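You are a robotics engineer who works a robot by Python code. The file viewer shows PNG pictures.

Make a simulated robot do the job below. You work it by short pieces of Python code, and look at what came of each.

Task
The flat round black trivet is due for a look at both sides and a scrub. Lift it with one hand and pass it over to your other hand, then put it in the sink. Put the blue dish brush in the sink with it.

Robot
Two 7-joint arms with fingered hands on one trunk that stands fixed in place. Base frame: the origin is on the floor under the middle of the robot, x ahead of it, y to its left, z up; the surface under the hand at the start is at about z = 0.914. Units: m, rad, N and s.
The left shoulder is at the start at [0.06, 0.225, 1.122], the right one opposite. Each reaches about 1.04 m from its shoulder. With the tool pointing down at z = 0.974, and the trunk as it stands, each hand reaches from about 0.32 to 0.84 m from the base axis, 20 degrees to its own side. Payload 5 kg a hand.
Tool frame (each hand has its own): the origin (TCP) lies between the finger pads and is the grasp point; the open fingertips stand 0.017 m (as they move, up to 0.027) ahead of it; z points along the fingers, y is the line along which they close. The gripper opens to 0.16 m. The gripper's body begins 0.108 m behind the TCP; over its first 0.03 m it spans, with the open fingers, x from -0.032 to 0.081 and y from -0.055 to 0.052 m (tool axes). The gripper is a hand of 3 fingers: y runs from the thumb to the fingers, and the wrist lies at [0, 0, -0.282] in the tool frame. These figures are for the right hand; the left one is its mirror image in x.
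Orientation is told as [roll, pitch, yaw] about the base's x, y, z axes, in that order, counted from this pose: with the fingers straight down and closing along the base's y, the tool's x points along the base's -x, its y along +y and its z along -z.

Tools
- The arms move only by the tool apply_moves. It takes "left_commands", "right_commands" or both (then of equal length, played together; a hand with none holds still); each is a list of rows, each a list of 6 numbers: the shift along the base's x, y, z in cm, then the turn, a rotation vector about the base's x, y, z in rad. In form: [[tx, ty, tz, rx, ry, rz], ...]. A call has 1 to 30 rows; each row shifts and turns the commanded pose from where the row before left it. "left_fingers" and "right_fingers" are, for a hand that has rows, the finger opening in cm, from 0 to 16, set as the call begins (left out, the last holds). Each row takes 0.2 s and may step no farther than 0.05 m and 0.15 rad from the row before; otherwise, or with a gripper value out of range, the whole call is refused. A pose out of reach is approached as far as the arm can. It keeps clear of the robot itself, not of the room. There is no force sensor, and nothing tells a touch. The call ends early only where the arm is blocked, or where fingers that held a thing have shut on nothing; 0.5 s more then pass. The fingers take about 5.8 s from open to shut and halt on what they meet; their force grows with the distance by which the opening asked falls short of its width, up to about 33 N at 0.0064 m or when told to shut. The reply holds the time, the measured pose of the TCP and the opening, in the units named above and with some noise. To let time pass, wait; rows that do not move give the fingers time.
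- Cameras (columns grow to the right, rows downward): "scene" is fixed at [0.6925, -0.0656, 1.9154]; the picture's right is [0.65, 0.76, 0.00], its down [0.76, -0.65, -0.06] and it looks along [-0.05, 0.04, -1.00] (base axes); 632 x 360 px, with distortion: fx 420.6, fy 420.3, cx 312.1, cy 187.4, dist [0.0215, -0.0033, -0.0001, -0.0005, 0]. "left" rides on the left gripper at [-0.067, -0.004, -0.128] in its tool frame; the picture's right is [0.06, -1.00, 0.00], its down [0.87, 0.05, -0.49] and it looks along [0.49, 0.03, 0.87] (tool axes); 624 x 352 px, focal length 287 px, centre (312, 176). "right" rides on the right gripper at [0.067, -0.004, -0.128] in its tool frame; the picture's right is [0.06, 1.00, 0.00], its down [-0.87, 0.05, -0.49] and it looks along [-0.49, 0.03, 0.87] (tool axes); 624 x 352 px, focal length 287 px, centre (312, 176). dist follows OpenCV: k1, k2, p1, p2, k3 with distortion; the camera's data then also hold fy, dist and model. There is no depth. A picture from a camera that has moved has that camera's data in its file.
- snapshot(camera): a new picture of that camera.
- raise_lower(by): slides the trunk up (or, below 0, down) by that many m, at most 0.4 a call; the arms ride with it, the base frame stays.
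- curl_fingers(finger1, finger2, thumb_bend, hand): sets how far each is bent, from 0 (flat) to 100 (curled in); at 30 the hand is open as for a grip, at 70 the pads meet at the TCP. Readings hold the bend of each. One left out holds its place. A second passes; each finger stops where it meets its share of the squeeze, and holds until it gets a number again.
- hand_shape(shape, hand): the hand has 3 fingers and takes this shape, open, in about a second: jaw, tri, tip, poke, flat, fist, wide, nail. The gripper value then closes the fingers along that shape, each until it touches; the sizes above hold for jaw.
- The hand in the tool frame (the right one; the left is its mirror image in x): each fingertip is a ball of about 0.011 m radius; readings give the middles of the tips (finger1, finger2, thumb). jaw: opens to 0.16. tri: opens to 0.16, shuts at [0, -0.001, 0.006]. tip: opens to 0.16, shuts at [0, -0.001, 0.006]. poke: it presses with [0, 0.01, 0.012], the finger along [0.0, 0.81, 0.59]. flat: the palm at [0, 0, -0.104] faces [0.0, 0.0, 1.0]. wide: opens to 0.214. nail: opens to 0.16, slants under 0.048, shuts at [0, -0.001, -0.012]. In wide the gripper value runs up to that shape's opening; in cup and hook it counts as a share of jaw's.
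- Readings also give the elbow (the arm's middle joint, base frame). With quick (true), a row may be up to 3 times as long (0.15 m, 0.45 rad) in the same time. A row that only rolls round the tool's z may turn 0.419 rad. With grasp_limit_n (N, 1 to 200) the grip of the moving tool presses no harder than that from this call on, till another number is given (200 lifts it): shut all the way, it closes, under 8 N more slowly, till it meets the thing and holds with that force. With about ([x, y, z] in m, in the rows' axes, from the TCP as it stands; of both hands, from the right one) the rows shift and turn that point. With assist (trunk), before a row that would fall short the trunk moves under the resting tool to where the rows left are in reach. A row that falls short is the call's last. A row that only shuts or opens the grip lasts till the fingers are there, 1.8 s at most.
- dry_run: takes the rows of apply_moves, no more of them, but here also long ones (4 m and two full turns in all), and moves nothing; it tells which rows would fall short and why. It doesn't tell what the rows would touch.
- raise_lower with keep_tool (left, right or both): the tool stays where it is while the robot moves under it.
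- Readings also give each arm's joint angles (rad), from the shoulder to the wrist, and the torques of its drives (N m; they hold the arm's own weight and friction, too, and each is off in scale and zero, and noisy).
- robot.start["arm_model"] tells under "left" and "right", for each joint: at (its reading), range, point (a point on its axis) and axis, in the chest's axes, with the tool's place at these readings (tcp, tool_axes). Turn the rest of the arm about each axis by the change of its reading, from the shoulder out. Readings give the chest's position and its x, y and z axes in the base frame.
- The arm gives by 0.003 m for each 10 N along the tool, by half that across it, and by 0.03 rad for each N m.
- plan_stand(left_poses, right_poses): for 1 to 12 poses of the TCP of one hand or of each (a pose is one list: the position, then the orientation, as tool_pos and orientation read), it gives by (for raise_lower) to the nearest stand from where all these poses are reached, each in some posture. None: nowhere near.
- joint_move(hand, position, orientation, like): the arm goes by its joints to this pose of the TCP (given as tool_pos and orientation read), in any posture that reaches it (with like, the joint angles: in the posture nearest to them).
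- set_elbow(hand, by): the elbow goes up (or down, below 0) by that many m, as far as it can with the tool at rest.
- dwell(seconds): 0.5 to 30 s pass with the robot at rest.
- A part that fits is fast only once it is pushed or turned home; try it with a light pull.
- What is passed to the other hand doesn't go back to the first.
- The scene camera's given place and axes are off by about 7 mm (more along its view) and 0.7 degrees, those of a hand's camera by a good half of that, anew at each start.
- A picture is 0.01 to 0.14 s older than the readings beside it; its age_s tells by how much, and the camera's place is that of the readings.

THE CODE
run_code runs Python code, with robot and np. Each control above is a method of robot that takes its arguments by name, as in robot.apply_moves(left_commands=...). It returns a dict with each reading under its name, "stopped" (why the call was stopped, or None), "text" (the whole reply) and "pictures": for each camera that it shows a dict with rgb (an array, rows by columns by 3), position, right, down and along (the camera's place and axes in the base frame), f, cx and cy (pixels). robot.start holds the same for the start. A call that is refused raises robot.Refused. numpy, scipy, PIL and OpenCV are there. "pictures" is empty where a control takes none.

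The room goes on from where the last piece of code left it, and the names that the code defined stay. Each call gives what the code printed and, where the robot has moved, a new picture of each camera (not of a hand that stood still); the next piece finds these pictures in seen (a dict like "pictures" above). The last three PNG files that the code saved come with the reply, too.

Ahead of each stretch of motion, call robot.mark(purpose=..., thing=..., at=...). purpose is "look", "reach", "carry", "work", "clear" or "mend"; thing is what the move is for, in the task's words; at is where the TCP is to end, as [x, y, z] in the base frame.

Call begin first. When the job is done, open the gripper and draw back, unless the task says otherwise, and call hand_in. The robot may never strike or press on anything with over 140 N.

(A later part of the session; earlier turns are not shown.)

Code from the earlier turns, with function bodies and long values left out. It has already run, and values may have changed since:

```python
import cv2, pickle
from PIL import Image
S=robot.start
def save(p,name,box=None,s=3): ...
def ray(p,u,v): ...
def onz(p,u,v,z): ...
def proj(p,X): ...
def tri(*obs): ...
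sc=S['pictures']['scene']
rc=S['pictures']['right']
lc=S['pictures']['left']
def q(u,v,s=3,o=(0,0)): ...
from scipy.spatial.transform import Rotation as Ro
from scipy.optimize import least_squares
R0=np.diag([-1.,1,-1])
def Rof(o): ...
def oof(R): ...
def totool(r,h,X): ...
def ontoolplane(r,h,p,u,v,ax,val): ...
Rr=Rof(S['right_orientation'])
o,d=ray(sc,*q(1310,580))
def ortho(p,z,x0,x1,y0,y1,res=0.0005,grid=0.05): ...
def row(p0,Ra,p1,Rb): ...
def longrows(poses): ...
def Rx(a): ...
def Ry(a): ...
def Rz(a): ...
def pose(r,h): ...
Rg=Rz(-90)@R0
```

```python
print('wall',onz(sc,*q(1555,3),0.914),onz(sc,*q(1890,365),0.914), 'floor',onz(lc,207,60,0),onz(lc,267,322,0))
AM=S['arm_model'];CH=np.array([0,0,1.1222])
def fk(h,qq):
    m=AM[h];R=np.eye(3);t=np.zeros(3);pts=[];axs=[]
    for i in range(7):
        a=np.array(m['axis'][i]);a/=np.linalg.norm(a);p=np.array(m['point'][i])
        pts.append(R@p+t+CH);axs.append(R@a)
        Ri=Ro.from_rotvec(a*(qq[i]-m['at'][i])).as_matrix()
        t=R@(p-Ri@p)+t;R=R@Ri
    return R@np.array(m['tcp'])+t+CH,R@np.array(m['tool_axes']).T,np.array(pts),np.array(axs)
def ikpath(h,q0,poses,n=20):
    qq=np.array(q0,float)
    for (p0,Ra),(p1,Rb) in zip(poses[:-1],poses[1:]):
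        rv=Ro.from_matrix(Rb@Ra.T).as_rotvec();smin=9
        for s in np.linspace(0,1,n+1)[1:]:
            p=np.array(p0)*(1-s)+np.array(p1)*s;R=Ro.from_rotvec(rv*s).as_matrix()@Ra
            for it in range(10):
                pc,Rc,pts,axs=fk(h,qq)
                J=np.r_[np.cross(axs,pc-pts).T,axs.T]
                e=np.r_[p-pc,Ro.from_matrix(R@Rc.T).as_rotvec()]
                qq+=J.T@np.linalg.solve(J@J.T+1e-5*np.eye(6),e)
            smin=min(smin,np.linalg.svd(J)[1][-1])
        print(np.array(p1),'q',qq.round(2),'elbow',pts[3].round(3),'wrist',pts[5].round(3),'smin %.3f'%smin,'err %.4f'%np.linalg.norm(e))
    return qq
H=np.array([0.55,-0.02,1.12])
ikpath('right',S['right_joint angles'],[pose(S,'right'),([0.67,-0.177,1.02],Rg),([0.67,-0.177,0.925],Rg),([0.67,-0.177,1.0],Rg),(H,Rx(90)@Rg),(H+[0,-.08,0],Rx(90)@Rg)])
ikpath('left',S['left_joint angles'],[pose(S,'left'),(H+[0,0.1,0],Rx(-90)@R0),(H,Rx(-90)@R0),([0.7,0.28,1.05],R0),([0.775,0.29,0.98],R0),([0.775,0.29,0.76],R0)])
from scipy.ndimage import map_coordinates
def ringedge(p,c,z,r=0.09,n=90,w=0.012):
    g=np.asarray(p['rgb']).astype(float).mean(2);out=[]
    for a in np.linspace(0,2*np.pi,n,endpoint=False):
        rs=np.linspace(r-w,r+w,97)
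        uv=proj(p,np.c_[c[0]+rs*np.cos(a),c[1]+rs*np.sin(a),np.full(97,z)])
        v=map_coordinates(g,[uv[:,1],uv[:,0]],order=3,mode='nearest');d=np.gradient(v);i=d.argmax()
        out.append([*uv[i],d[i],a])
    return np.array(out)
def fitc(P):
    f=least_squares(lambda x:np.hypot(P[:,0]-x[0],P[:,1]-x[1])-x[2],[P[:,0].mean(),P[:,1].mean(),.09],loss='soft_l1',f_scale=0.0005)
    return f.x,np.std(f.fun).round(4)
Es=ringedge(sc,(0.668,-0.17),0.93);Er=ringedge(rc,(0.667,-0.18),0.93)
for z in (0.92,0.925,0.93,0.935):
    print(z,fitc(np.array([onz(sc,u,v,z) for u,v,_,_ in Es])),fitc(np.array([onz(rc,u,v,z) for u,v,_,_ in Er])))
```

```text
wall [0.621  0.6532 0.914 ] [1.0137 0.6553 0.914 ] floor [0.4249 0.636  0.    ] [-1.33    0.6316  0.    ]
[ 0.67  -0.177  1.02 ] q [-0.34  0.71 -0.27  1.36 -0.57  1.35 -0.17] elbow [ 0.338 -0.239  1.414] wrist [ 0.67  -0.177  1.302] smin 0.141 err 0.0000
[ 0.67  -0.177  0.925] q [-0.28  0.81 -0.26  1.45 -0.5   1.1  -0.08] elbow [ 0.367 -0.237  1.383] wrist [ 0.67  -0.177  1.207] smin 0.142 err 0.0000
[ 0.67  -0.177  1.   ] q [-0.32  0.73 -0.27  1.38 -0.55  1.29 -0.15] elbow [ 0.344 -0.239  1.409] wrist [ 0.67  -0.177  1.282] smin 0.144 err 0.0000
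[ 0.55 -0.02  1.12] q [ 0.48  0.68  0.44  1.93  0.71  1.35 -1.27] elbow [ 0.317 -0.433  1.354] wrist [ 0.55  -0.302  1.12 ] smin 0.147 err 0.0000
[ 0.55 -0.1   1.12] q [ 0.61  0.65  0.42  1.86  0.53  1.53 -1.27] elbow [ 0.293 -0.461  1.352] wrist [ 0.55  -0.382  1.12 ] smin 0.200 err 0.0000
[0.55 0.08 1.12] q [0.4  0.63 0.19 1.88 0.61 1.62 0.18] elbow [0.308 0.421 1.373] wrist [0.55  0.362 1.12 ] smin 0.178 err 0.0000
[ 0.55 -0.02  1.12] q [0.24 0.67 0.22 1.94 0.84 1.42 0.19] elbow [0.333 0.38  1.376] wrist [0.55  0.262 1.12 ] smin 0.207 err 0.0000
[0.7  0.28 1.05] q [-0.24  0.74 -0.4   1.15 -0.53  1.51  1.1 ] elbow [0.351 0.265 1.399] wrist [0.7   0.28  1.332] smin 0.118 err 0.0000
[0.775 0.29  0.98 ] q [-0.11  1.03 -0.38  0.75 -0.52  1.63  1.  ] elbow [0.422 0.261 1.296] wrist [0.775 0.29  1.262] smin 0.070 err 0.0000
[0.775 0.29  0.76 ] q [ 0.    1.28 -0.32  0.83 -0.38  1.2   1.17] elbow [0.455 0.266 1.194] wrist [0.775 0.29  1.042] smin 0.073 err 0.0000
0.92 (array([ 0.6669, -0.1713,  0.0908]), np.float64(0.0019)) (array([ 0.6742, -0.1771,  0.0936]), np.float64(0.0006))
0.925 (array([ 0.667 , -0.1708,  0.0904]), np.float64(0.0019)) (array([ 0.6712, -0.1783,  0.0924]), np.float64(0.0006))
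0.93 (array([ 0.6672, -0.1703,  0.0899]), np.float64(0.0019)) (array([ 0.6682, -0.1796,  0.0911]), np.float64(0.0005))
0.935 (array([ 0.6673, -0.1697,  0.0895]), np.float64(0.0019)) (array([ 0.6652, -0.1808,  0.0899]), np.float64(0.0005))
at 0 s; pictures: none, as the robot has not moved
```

```python
from scipy.spatial.transform import Slerp
from scipy.ndimage import gaussian_filter1d
CMD={'left':(np.array([0.4955,0.1935,1.1458]),R0.copy()),'right':(np.array([0.516,-0.2647,1.168]),R0.copy())}
def path(poses,n=None,step=0.035,rstep=0.135,blend=0.02,ease=2.0):
    P=np.array([p for p,_ in poses],float);Rs=Ro.from_matrix([R for _,R in poses])
    L=[max(np.linalg.norm(P[i+1]-P[i])/step,(Rs[i+1]*Rs[i].inv()).magnitude()/rstep,1e-3) for i in range(len(P)-1)]
    T=np.r_[0,np.cumsum(L)];t=np.linspace(0,T[-1],801)
    X=np.c_[[np.interp(t,T,P[:,k]) for k in range(3)]].T
    Q=Slerp(T,Rs)(t).as_quat()
    for i in range(1,len(Q)):
        if Q[i]@Q[i-1]<0:Q[i]*=-1
    Z=np.c_[X,Q]
    if len(P)>2 and blend>0:
        E=np.r_[2*Z[0]-Z[:0:-1],Z,2*Z[-1]-Z[-2::-1]]
        Z=gaussian_filter1d(E,min(190,blend/step/T[-1]*800),axis=0)[800:1601]
    if n is None: n=int(np.ceil(T[-1]+ease))
    k=np.arange(n)+.5;v=np.minimum(1,np.minimum(k,n-k)/ease);s=np.r_[0,np.cumsum(v)]/v.sum()*T[-1]
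    W=np.c_[[np.interp(s,t,Z[:,j]) for j in range(7)]].T
    return [(w[:3],Ro.from_quat(w[3:]).as_matrix()) for w in W]
def show(r,hs=('left','right')):
    print('t',r['time_s'],'stopped',r['stopped'],'chest',r['chest position'])
    for h in hs:
        for k in ('tool_pos','orientation','grip_width','bend','fingertips','joint angles','joint torques','elbow'): print(' ',h,k,r[h+'_'+k])
def go(left=None,right=None,lf=None,rf=None,dry=False,extra={},**kw):
    w={h:[CMD[h]]+[(np.array(p,float),R) for p,R in x] for h,x in (('left',left),('right',right)) if x}
    n=kw.pop('n',None) or max(len(path(x,**kw))-1 for x in w.values())
    a={h+'_commands':longrows(path(x,n=n,**kw)) for h,x in w.items()}
    if dry: print(n,robot.dry_run(**a)['text']);return
    if lf is not None:a['left_fingers']=lf
    if rf is not None:a['right_fingers']=rf
    r=robot.apply_moves(**a,**extra)
    for h in w: CMD[h]=w[h][-1] if not r['stopped'] else pose(r,h)
    show(r,list(w));return r
robot.mark(purpose='reach',thing='trivet',at=[0.668,-0.179,0.927])
r=robot.hand_shape(shape='wide',hand='right');show(r,['right'])
r1=go(right=[([0.668,-0.179,1.0],Rg)],rf=20.6)
save(r1['pictures']['right'],'a.png');save(r1['pictures']['scene'],'b.png',(100,130,380,360),s=5)
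```

```text
t 0.9 stopped None chest [-0.0006, -0.0011, 1.1222]
  right tool_pos [0.5166, -0.2646, 1.1684]
  right orientation [-0.001, 0.0, 0.0]
  right grip_width 0.2126
  right bend [9.0, 9.0, 0.0]
  right fingertips [[0.0148, 0.1173, -0.0113], [-0.0153, 0.1171, -0.0113], [0.0003, -0.1174, -0.0139]]
  right joint angles [-0.22, 0.187, -0.066, 1.682, -0.819, 1.602, -1.803]
  right joint torques [-6.68, -10.36, 3.57, -10.53, 0.02, 0.05, 0.05]
  right elbow [0.1706, -0.3354, 1.4962]
t 4.2 stopped None chest [-0.0005, -0.001, 1.1222]
  right tool_pos [0.6696, -0.179, 0.9987]
  right orientation [-0.001, 0.0, -1.571]
  right grip_width 0.2062
  right bend [12.0, 12.0, 0.0]
  right fingertips [[0.0154, 0.114, -0.0086], [-0.0151, 0.1141, -0.0089], [0.0002, -0.1153, -0.0121]]
  right joint angles [-0.323, 0.73, -0.269, 1.386, -0.552, 1.292, -0.152]
  right joint torques [-10.14, -17.56, 1.82, -9.82, 0.06, 0.0, 0.03]
  right elbow [0.344, -0.2412, 1.4089]
Traceback (most recent call last):
  File "code6", line 38, in <module>
    save(r1['pictures']['right'],'a.png');save(r1['pictures']['scene'],'b.png',(100,130,380,360),s=5)
         ~~~~~~~~~~~~~~^^^^^^^^^
KeyError: 'right'
at 4 s; pictures: scene, right
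```

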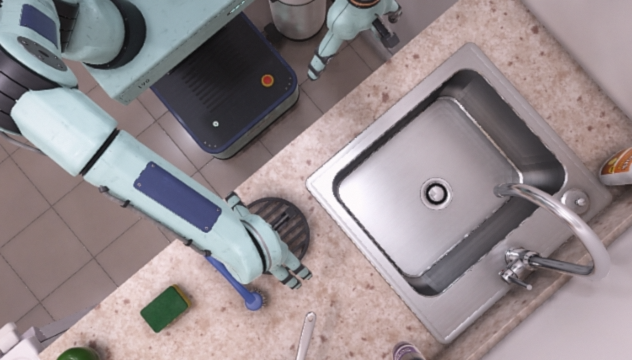

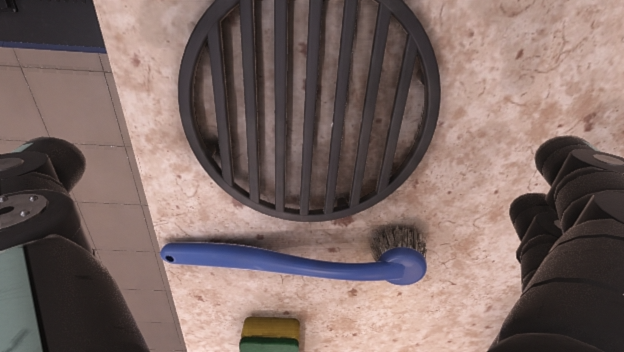

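```python
rc1=seen['right'];sc1=seen['scene']
print({k:v for k,v in rc1.items() if k!='rgb'})
save(rc1,'a.png',(150,0,460,300),s=5)
E1=ringedge(rc1,(0.668,-0.179),0.93,n=120);E1=E1[E1[:,1]>4]
for z in (0.92,0.925,0.93,0.935):
    print(z,fitc(np.array([onz(rc1,u,v,z) for u,v,_,_ in E1])),fitc(np.array([onz(rc,u,v,z) for u,v,_,_ in Er])))
Image.fromarray(np.hstack([ortho(p,0.914,0.52,0.82,-0.36,-0.06,res=0.0004) for p in (rc,rc1)])).save('b.png')
Image.fromarray(np.hstack([ortho(p,0.932,0.52,0.82,-0.36,-0.06,res=0.0004) for p in (rc,rc1)])).save('c.png')
```

```text
{'position': array([ 0.6648, -0.1109,  1.1261]), 'right': array([ 0.998 ,  0.063 , -0.0029]), 'down': array([ 0.0563, -0.8679,  0.4935]), 'along': array([ 0.0285, -0.4928, -0.8697]), 'f': 286.8, 'cx': 312.0, 'cy': 176.0, 'age_s': 0.097}
0.92 (array([ 0.6661, -0.1801,  0.0954]), np.float64(0.0019)) (array([ 0.6742, -0.1771,  0.0936]), np.float64(0.0006))
0.925 (array([ 0.6661, -0.1785,  0.0931]), np.float64(0.0019)) (array([ 0.6712, -0.1783,  0.0924]), np.float64(0.0006))
0.93 (array([ 0.6661, -0.1768,  0.0907]), np.float64(0.0018)) (array([ 0.6682, -0.1796,  0.0911]), np.float64(0.0005))
0.935 (array([ 0.666 , -0.1751,  0.0884]), np.float64(0.0018)) (array([ 0.6652, -0.1808,  0.0899]), np.float64(0.0005))
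at 4 s; pictures: a.png, b.png, c.png
```

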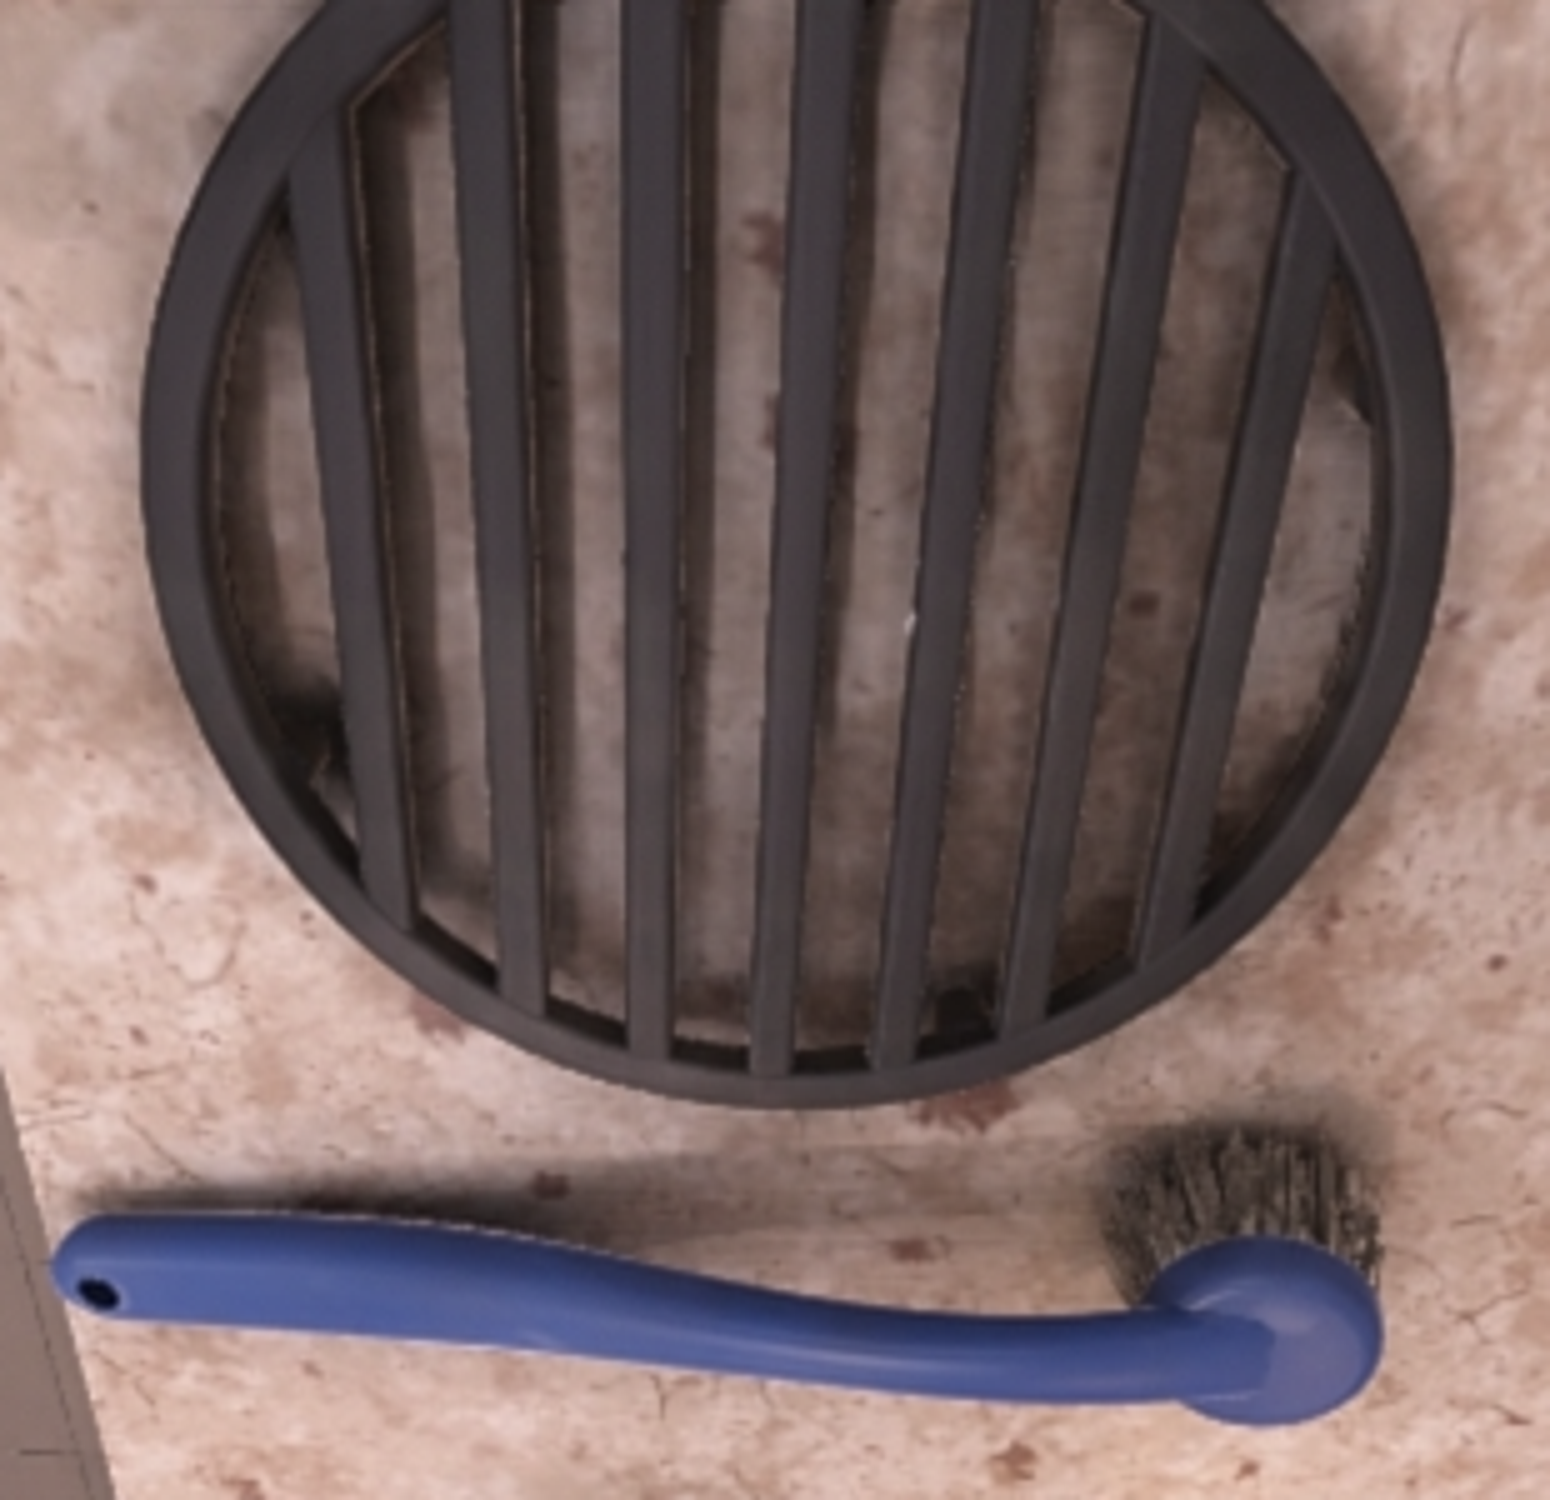

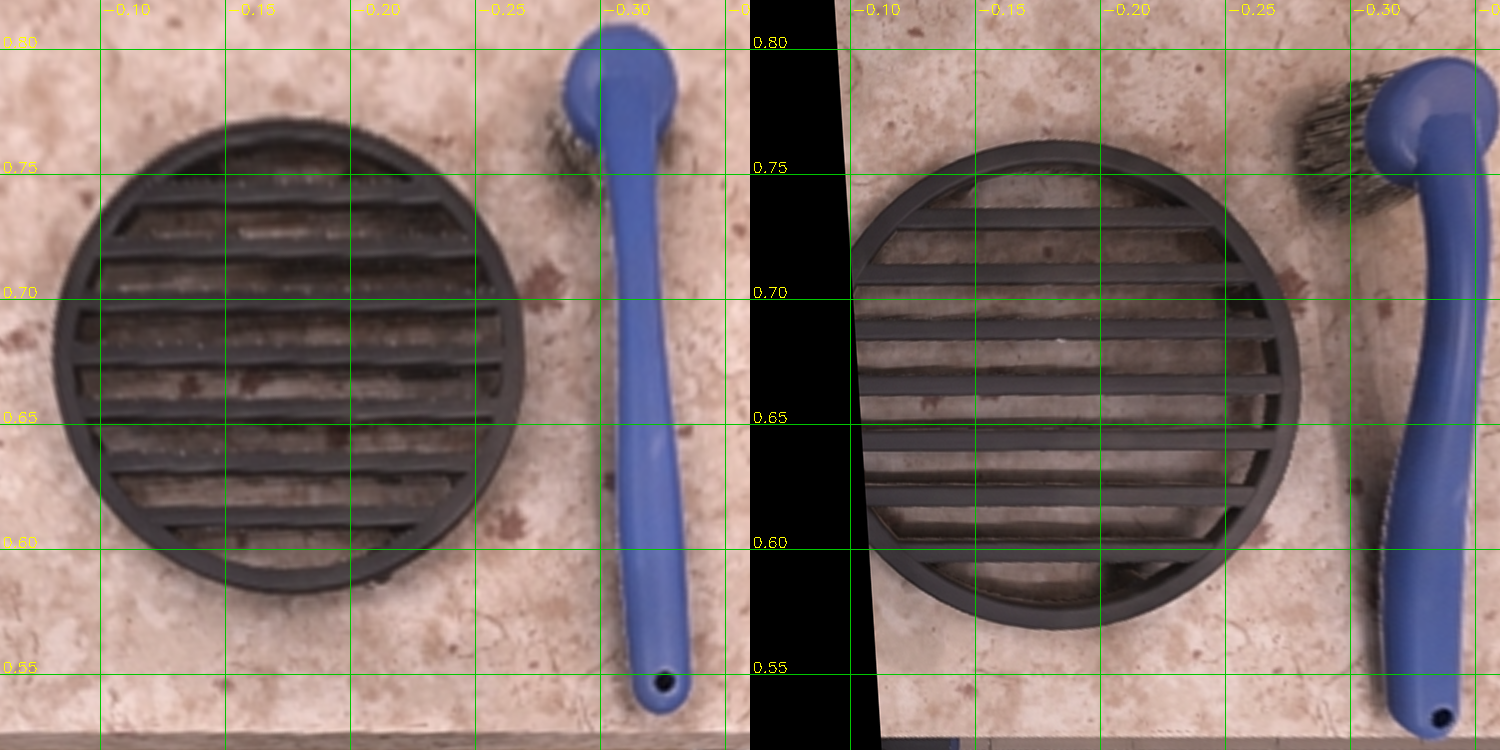

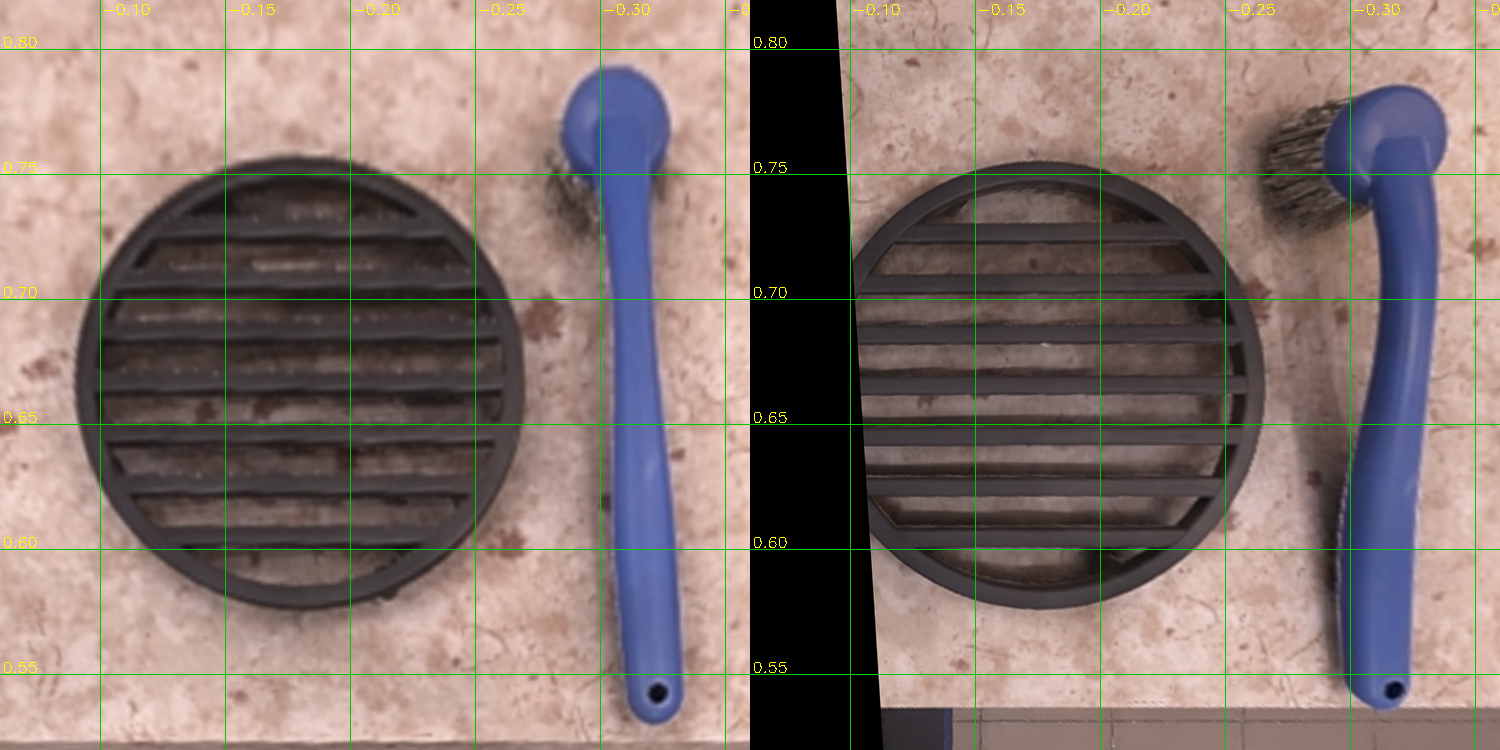

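```python
def corr(p,x):
    A=np.c_[p['right'],p['down'],p['along']];B=A@Ro.from_rotvec(x[3:6]).as_matrix()
    d=dict(p);d['position']=np.array(p['position'])+A@x[:3];d['right'],d['down'],d['along']=B.T;return d
def matches(pa,pb,z,box,res=0.001,hw=14,sw=14,blur=1.0,th=0.75):
    x0,x1,y0,y1=box
    A=ortho(pa,z,*box,res=res,grid=0).astype(np.float32);B=ortho(pb,z,*box,res=res,grid=0).astype(np.float32)
    ok=lambda I:((I[...,0]>I[...,2]+6)&(I[...,0]>I[...,1]+6)&(I[...,0]>105))
    ma,mb=ok(A),ok(B)
    f=lambda I:cv2.GaussianBlur(I.mean(2),(0,0),blur)-cv2.GaussianBlur(I.mean(2),(0,0),6)
    A,B=f(A),f(B);out=[]
    for i in range(hw+sw,A.shape[0]-hw-sw,14):
        for j in range(hw+sw,A.shape[1]-hw-sw,14):
            if ma[i-hw-5:i+hw+6,j-hw-5:j+hw+6].mean()<.99 or x1-(i+hw+5)*res<0.53: continue
            M=cv2.matchTemplate(B[i-hw-sw:i+hw+sw+1,j-hw-sw:j+hw+sw+1],A[i-hw:i+hw+1,j-hw:j+hw+1],cv2.TM_CCOEFF_NORMED)
            a,b=np.unravel_index(M.argmax(),M.shape)
            if M.max()<th or a in(0,2*sw) or b in(0,2*sw): continue
            i2,j2=i+a-sw,j+b-sw
            if mb[max(0,i2-hw-5):i2+hw+6,max(0,j2-hw-5):j2+hw+6].mean()<.99: continue
            da=.5*(M[a-1,b]-M[a+1,b])/(M[a-1,b]-2*M[a,b]+M[a+1,b]);db=.5*(M[a,b-1]-M[a,b+1])/(M[a,b-1]-2*M[a,b]+M[a,b+1])
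            out.append([*proj(pa,[x1-i*res,y1-j*res,z])[0],*proj(pb,[x1-(i2+da)*res,y1-(j2+db)*res,z])[0]])
    return np.array(out)
def onzN(p,uv,z):
    uv=np.asarray(uv,float)
    K=np.array([[p['f'],0,p['cx']],[0,p.get('fy',p['f']),p['cy']],[0,0,1]])
    xy=cv2.undistortPoints(np.ascontiguousarray(uv[:,None,:]),K,np.array(p.get('dist',np.zeros(5))))[:,0]
    d=xy[:,:1]*p['right']+xy[:,1:]*p['down']+p['along'];o=np.array(p['position'])
    return o+d*((z-o[2])/d[:,2])[:,None]
bx=(0.5,1.1,-0.7,0.2)
PAIRS=[('right',rc,'right',rc1,matches(rc,rc1,0.914,bx)),('scene',sc,'right',rc,matches(sc,rc,0.914,bx,blur=1.5)),('scene',sc,'right',rc1,matches(sc,rc1,0.914,bx,blur=1.5))]
print([len(p[-1]) for p in PAIRS])
IDX={'scene':0,'right':6,'left':12}
def calib():
    sig=np.r_[[.005,.005,.008],[.008]*3,[.003]*3,[.005]*3,[.003]*3,[.005]*3,.0015]
    def res(x):
        o=[x/sig]
        for ca,pa,cb,pb,m in PAIRS:
            if len(m)==0: continue
            z=0.914+x[18]
            o.append(((onzN(corr(pa,x[IDX[ca]:][:6]),m[:,:2],z)-onzN(corr(pb,x[IDX[cb]:][:6]),m[:,2:],z))[:,:2]/0.002).ravel())
        return np.concatenate(o)
    f=least_squares(res,np.zeros(19),x_scale=sig);print(f.x[:6],f.x[6:12],f.x[12:],np.std(f.fun[19:])*0.002)
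    return {c:f.x[i:i+6] for c,i in IDX.items()}
CAL=calib()
C=lambda p,c:corr(p,CAL[c])
for z in (0.928,0.93,0.932,0.934):
    print(z,[fitc(onzN(C(p,c),E[:,:2],z))[0] for p,c,E in ((rc1,'right',E1),(rc,'right',Er),(sc,'scene',Es))])
print('hole',tri((C(rc1,'right'),*q(96,1294,5,(150,0))),(C(rc,'right'),*q(177,190,7,(240,70))),(C(sc,'scene'),*q(241,390,6,(150,170)))))
print('head',tri((C(rc1,'right'),*q(1263,1330,5,(150,0))),(C(rc,'right'),*q(269,1160,7,(240,70))),(C(sc,'scene'),*q(624,789,6,(150,170)))))
```

```text
[213, 476, 173]
[ 0.0006  0.0054 -0.0064  0.0006 -0.0043  0.0005] [ 0.001   0.0023  0.0013  0.005   0.003  -0.0005] [ 0.      0.      0.      0.      0.      0.     -0.0002] 0.0003878078841899066
0.928 [array([ 0.6679, -0.1786,  0.0915]), array([ 0.6692, -0.1769,  0.0913]), array([ 0.6684, -0.1774,  0.0907])]
0.93 [array([ 0.6679, -0.178 ,  0.0906]), array([ 0.668 , -0.1774,  0.0908]), array([ 0.6685, -0.1771,  0.0905])]
0.932 [array([ 0.6678, -0.1773,  0.0896]), array([ 0.6669, -0.1779,  0.0903]), array([ 0.6686, -0.1769,  0.0903])]
0.934 [array([ 0.6678, -0.1767,  0.0887]), array([ 0.6657, -0.1784,  0.0898]), array([ 0.6686, -0.1767,  0.0902])]
hole (array([ 0.5443, -0.3213,  0.9287]), [0.0002, 0.0002, 0.0002])
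head (array([ 0.7586, -0.3021,  0.9428]), [0.0002, 0.0002, 0.0001])
at 4 s; pictures: none, as the robot has not moved
```

```python
r2=go(right=[([0.6675,-0.1776,0.9275],Rg)],rf=19.2,step=0.02)
```

```text
t 5.9 stopped None chest [-0.0006, -0.0011, 1.1222]
  right tool_pos [0.6682, -0.176, 0.9274]
  right orientation [-0.001, 0.001, -1.567]
  right grip_width 0.192
  right bend [18.0, 18.0, 7.0]
  right fingertips [[0.0154, 0.1062, -0.0043], [-0.0153, 0.1066, -0.0045], [0.0004, -0.1071, -0.0047]]
  right joint angles [-0.283, 0.803, -0.258, 1.459, -0.503, 1.105, -0.08]
  right joint torques [-10.34, -17.6, 1.63, -10.05, 0.07, 0.09, -0.01]
  right elbow [0.3652, -0.2392, 1.3884]
at 6 s; pictures: scene, right
```

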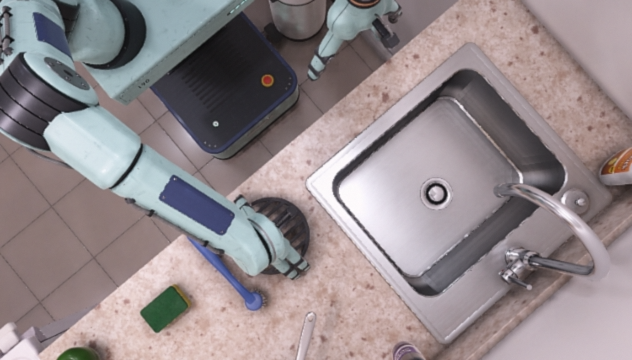

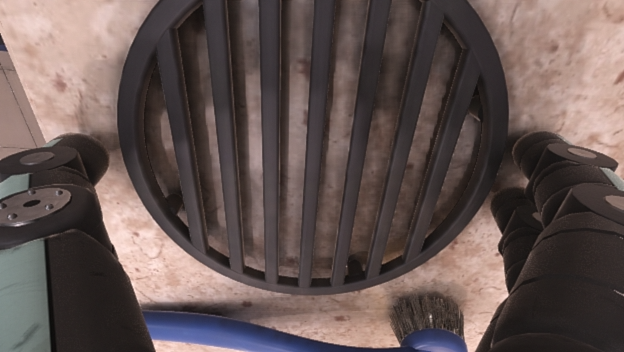

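```python
rc2=seen['right']
r3=go(right=[([0.6675,-0.1785,0.926],Rg)],rf=0,n=5)
p=robot.snapshot(camera='right')['pictures']['right'];save(p,'a.png')
```

```text
t 7.9 stopped None chest [-0.0009, -0.0009, 1.1222]
  right tool_pos [0.6673, -0.1774, 0.9275]
  right orientation [0.0, 0.001, -1.569]
  right grip_width 0.1726
  right bend [26.0, 26.0, 16.0]
  right fingertips [[0.0148, 0.0958, 0.0019], [-0.0153, 0.0972, 0.0022], [0.0002, -0.0985, 0.0004]]
  right joint angles [-0.283, 0.803, -0.258, 1.456, -0.503, 1.108, -0.082]
  right joint torques [-7.67, -15.12, 0.34, -7.97, -0.42, -0.08, 0.02]
  right elbow [0.3652, -0.2392, 1.3884]
at 8 s; pictures: scene, right, a.png
```

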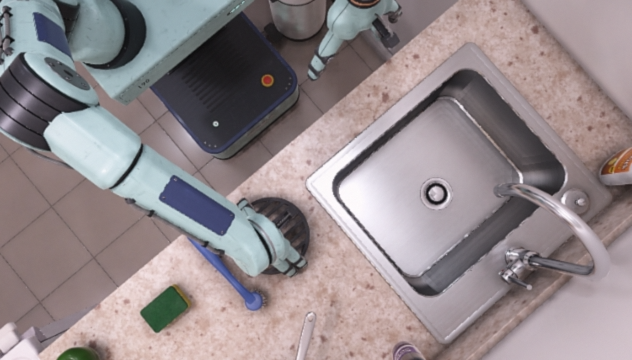

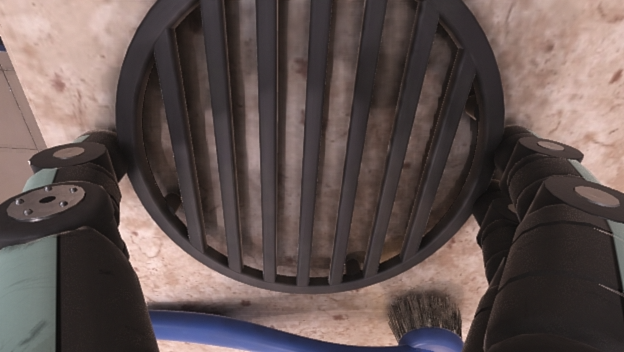

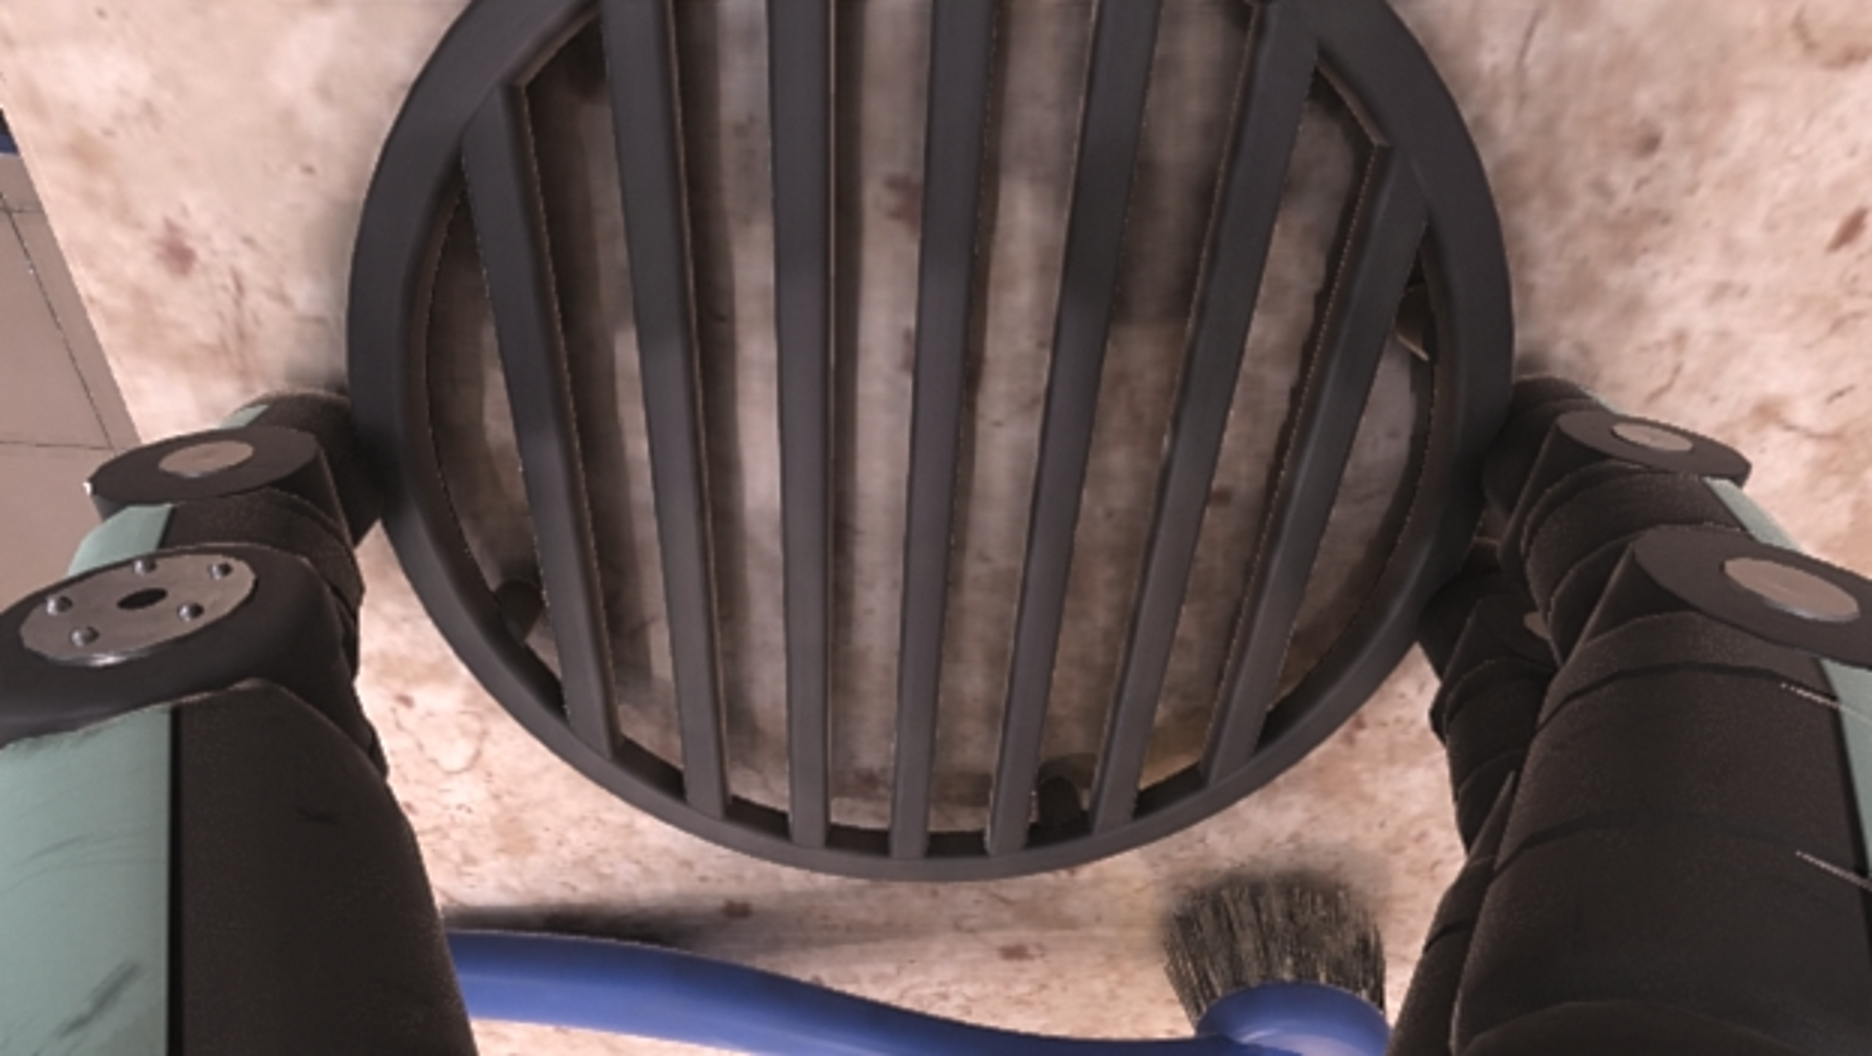

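```python
rc3=seen['right']
H=np.array([0.58,-0.04,1.11])
robot.mark(purpose='carry',thing='trivet',at=list(map(float,H)))
r4=go(right=[([0.6675,-0.178,0.95],Rg),([0.66,-0.17,0.995],Rg)],step=0.022,blend=0.01)
```

```text
t 9.3 stopped stopped in row 6 (right hand): the held thing left the tool; the commanded pose is now the measured one chest [-0.0007, -0.0011, 1.1222]
  right tool_pos [0.6618, -0.172, 0.9882]
  right orientation [0.002, 0.001, -1.569]
  right grip_width 0.1281
  right bend [37.0, 37.0, 47.0]
  right fingertips [[0.0146, 0.0756, 0.008], [-0.0145, 0.076, 0.0078], [0.0001, -0.0788, 0.0066]]
  right joint angles [-0.333, 0.724, -0.267, 1.431, -0.543, 1.244, -0.117]
  right joint torques [-10.38, -16.39, 1.38, -10.3, -0.15, 0.12, -0.01]
  right elbow [0.3417, -0.2407, 1.4101]
at 9 s; pictures: scene, right
```

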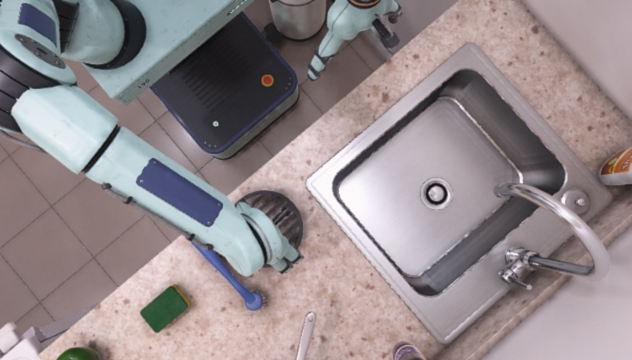

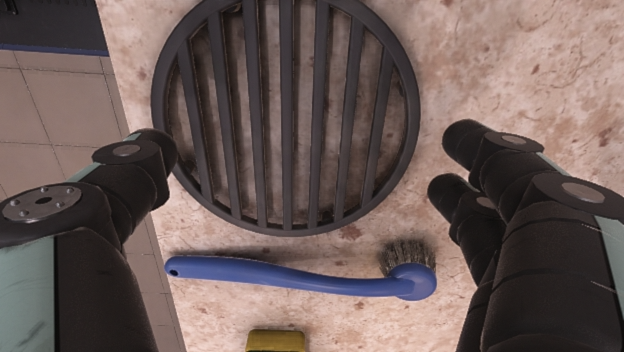

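```python
rc4=seen['right'];sc4=seen['scene']
print(r3['text']);print(r4['text'])
def ringfit(p,c,c0,zs,w=0.008,sel=None):
    p=C(p,c);E=ringedge(p,c0,0.931,n=180,w=w);E=E[(E[:,1]>8)&(E[:,2]>np.median(E[:,2])*0.5)]
    return [fitc(onzN(p,E[:,:2],z))[0] for z in zs]
zs=(0.926,0.928,0.93,0.932)
for nm,p,c0 in (('1',rc1,(0.668,-0.178)),('2',rc2,(0.668,-0.178)),('3',rc3,(0.667,-0.178)),('4',rc4,(0.644,-0.175))): print(nm,ringfit(p,'right',c0,zs))
def crop(p,b,s,g=0.55):
    im=np.asarray(p['rgb']).astype(float)[b[1]:b[3],b[0]:b[2]];im=(255*(im/255)**g).astype(np.uint8)
    return cv2.resize(im,None,fx=s,fy=s,interpolation=cv2.INTER_CUBIC)
Image.fromarray(np.hstack([crop(p,(0,90,200,260),5) for p in (rc2,rc3)])).save('a.png')
Image.fromarray(np.hstack([crop(p,(424,90,624,260),5) for p in (rc2,rc3)])).save('b.png')
Image.fromarray(crop(rc4,(0,0,624,352),3)).save('c.png')
```

```text
time_s: 7.9
left_tool_pos: [0.4955, 0.1933, 1.1456]
left_orientation: [0.0, 0.0, 0.001]
left_grip_width: 0.1599
left_shape: jaw
left_bend: [30.0, 30.0, 30.0]
left_fingertips: [[-0.0144, 0.0914, 0.0056], [0.0148, 0.0905, 0.0058], [0.0009, -0.0917, 0.0042]]
left_joint angles: [-0.295, 0.199, 0.003, 1.796, -0.791, 1.511, 1.555]
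left_joint torques: [-5.45, -13.27, 3.8, -9.95, 0.02, -0.06, 0.11]
left_elbow: [0.1728, 0.3252, 1.5007]
right_tool_pos: [0.6673, -0.1774, 0.9275]
right_orientation: [0.0, 0.001, -1.569]
right_grip_width: 0.1726
right_shape: wide
right_bend: [26.0, 26.0, 16.0]
right_fingertips: [[0.0148, 0.0958, 0.0019], [-0.0153, 0.0972, 0.0022], [0.0002, -0.0985, 0.0004]]
right_joint angles: [-0.283, 0.803, -0.258, 1.456, -0.503, 1.108, -0.082]
right_joint torques: [-7.67, -15.12, 0.34, -7.97, -0.42, -0.08, 0.02]
right_elbow: [0.3652, -0.2392, 1.3884]
right joints allow a turn about the tool's z of: [4.887, -3.142]
trunk travel left (down, up): [-0.51, 0.08]
chest position: [-0.0009, -0.0009, 1.1222]
chest axes: [[1.0, 0.0002, 0.0002], [-0.0002, 1.0, -0.0002], [-0.0002, 0.0002, 1.0]]
time_s: 9.3
left_tool_pos: [0.4957, 0.1931, 1.1456]
left_orientation: [0.0, 0.0, 0.001]
left_grip_width: 0.1599
left_shape: jaw
left_bend: [30.0, 30.0, 30.0]
left_fingertips: [[-0.0144, 0.0914, 0.0056], [0.0148, 0.0905, 0.0058], [0.0009, -0.0917, 0.0042]]
left_joint angles: [-0.295, 0.199, 0.003, 1.796, -0.791, 1.511, 1.555]
left_joint torques: [-5.43, -13.8, 3.38, -9.7, -0.01, -0.13, 0.11]
left_elbow: [0.1728, 0.3252, 1.5007]
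right_tool_pos: [0.6618, -0.172, 0.9882]
right_orientation: [0.002, 0.001, -1.569]
right_grip_width: 0.1281
right_shape: wide
right_bend: [37.0, 37.0, 47.0]
right_fingertips: [[0.0146, 0.0756, 0.008], [-0.0145, 0.076, 0.0078], [0.0001, -0.0788, 0.0066]]
right_joint angles: [-0.333, 0.724, -0.267, 1.431, -0.543, 1.244, -0.117]
right_joint torques: [-10.38, -16.39, 1.38, -10.3, -0.15, 0.12, -0.01]
right_elbow: [0.3417, -0.2407, 1.4101]
right joints allow a turn about the tool's z of: [4.887, -3.142]
trunk travel left (down, up): [-0.51, 0.08]
chest position: [-0.0007, -0.0011, 1.1222]
chest axes: [[1.0, -0.0002, 0.0], [0.0002, 1.0, 0.0], [0.0, 0.0, 1.0]]
stopped in row 6 (right hand): the held thing left the tool; the commanded pose is now the measured one
1 [array([ 0.6679, -0.1792,  0.0924]), array([ 0.6679, -0.1786,  0.0915]), array([ 0.6678, -0.1779,  0.0906]), array([ 0.6678, -0.1773,  0.0896])]
2 [array([ 0.6686, -0.1809,  0.0949]), array([ 0.6685, -0.1798,  0.0935]), array([ 0.6685, -0.1787,  0.092 ]), array([ 0.6684, -0.1777,  0.0905])]
3 [array([ 0.6685, -0.1813,  0.0954]), array([ 0.6685, -0.1803,  0.0939]), array([ 0.6684, -0.1792,  0.0925]), array([ 0.6683, -0.1782,  0.091 ])]
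4 [array([ 0.6456, -0.1833,  0.0933]), array([ 0.6458, -0.1825,  0.0923]), array([ 0.6459, -0.1817,  0.0914]), array([ 0.646 , -0.1809,  0.0904])]
at 9 s; pictures: a.png, b.png, c.png
```

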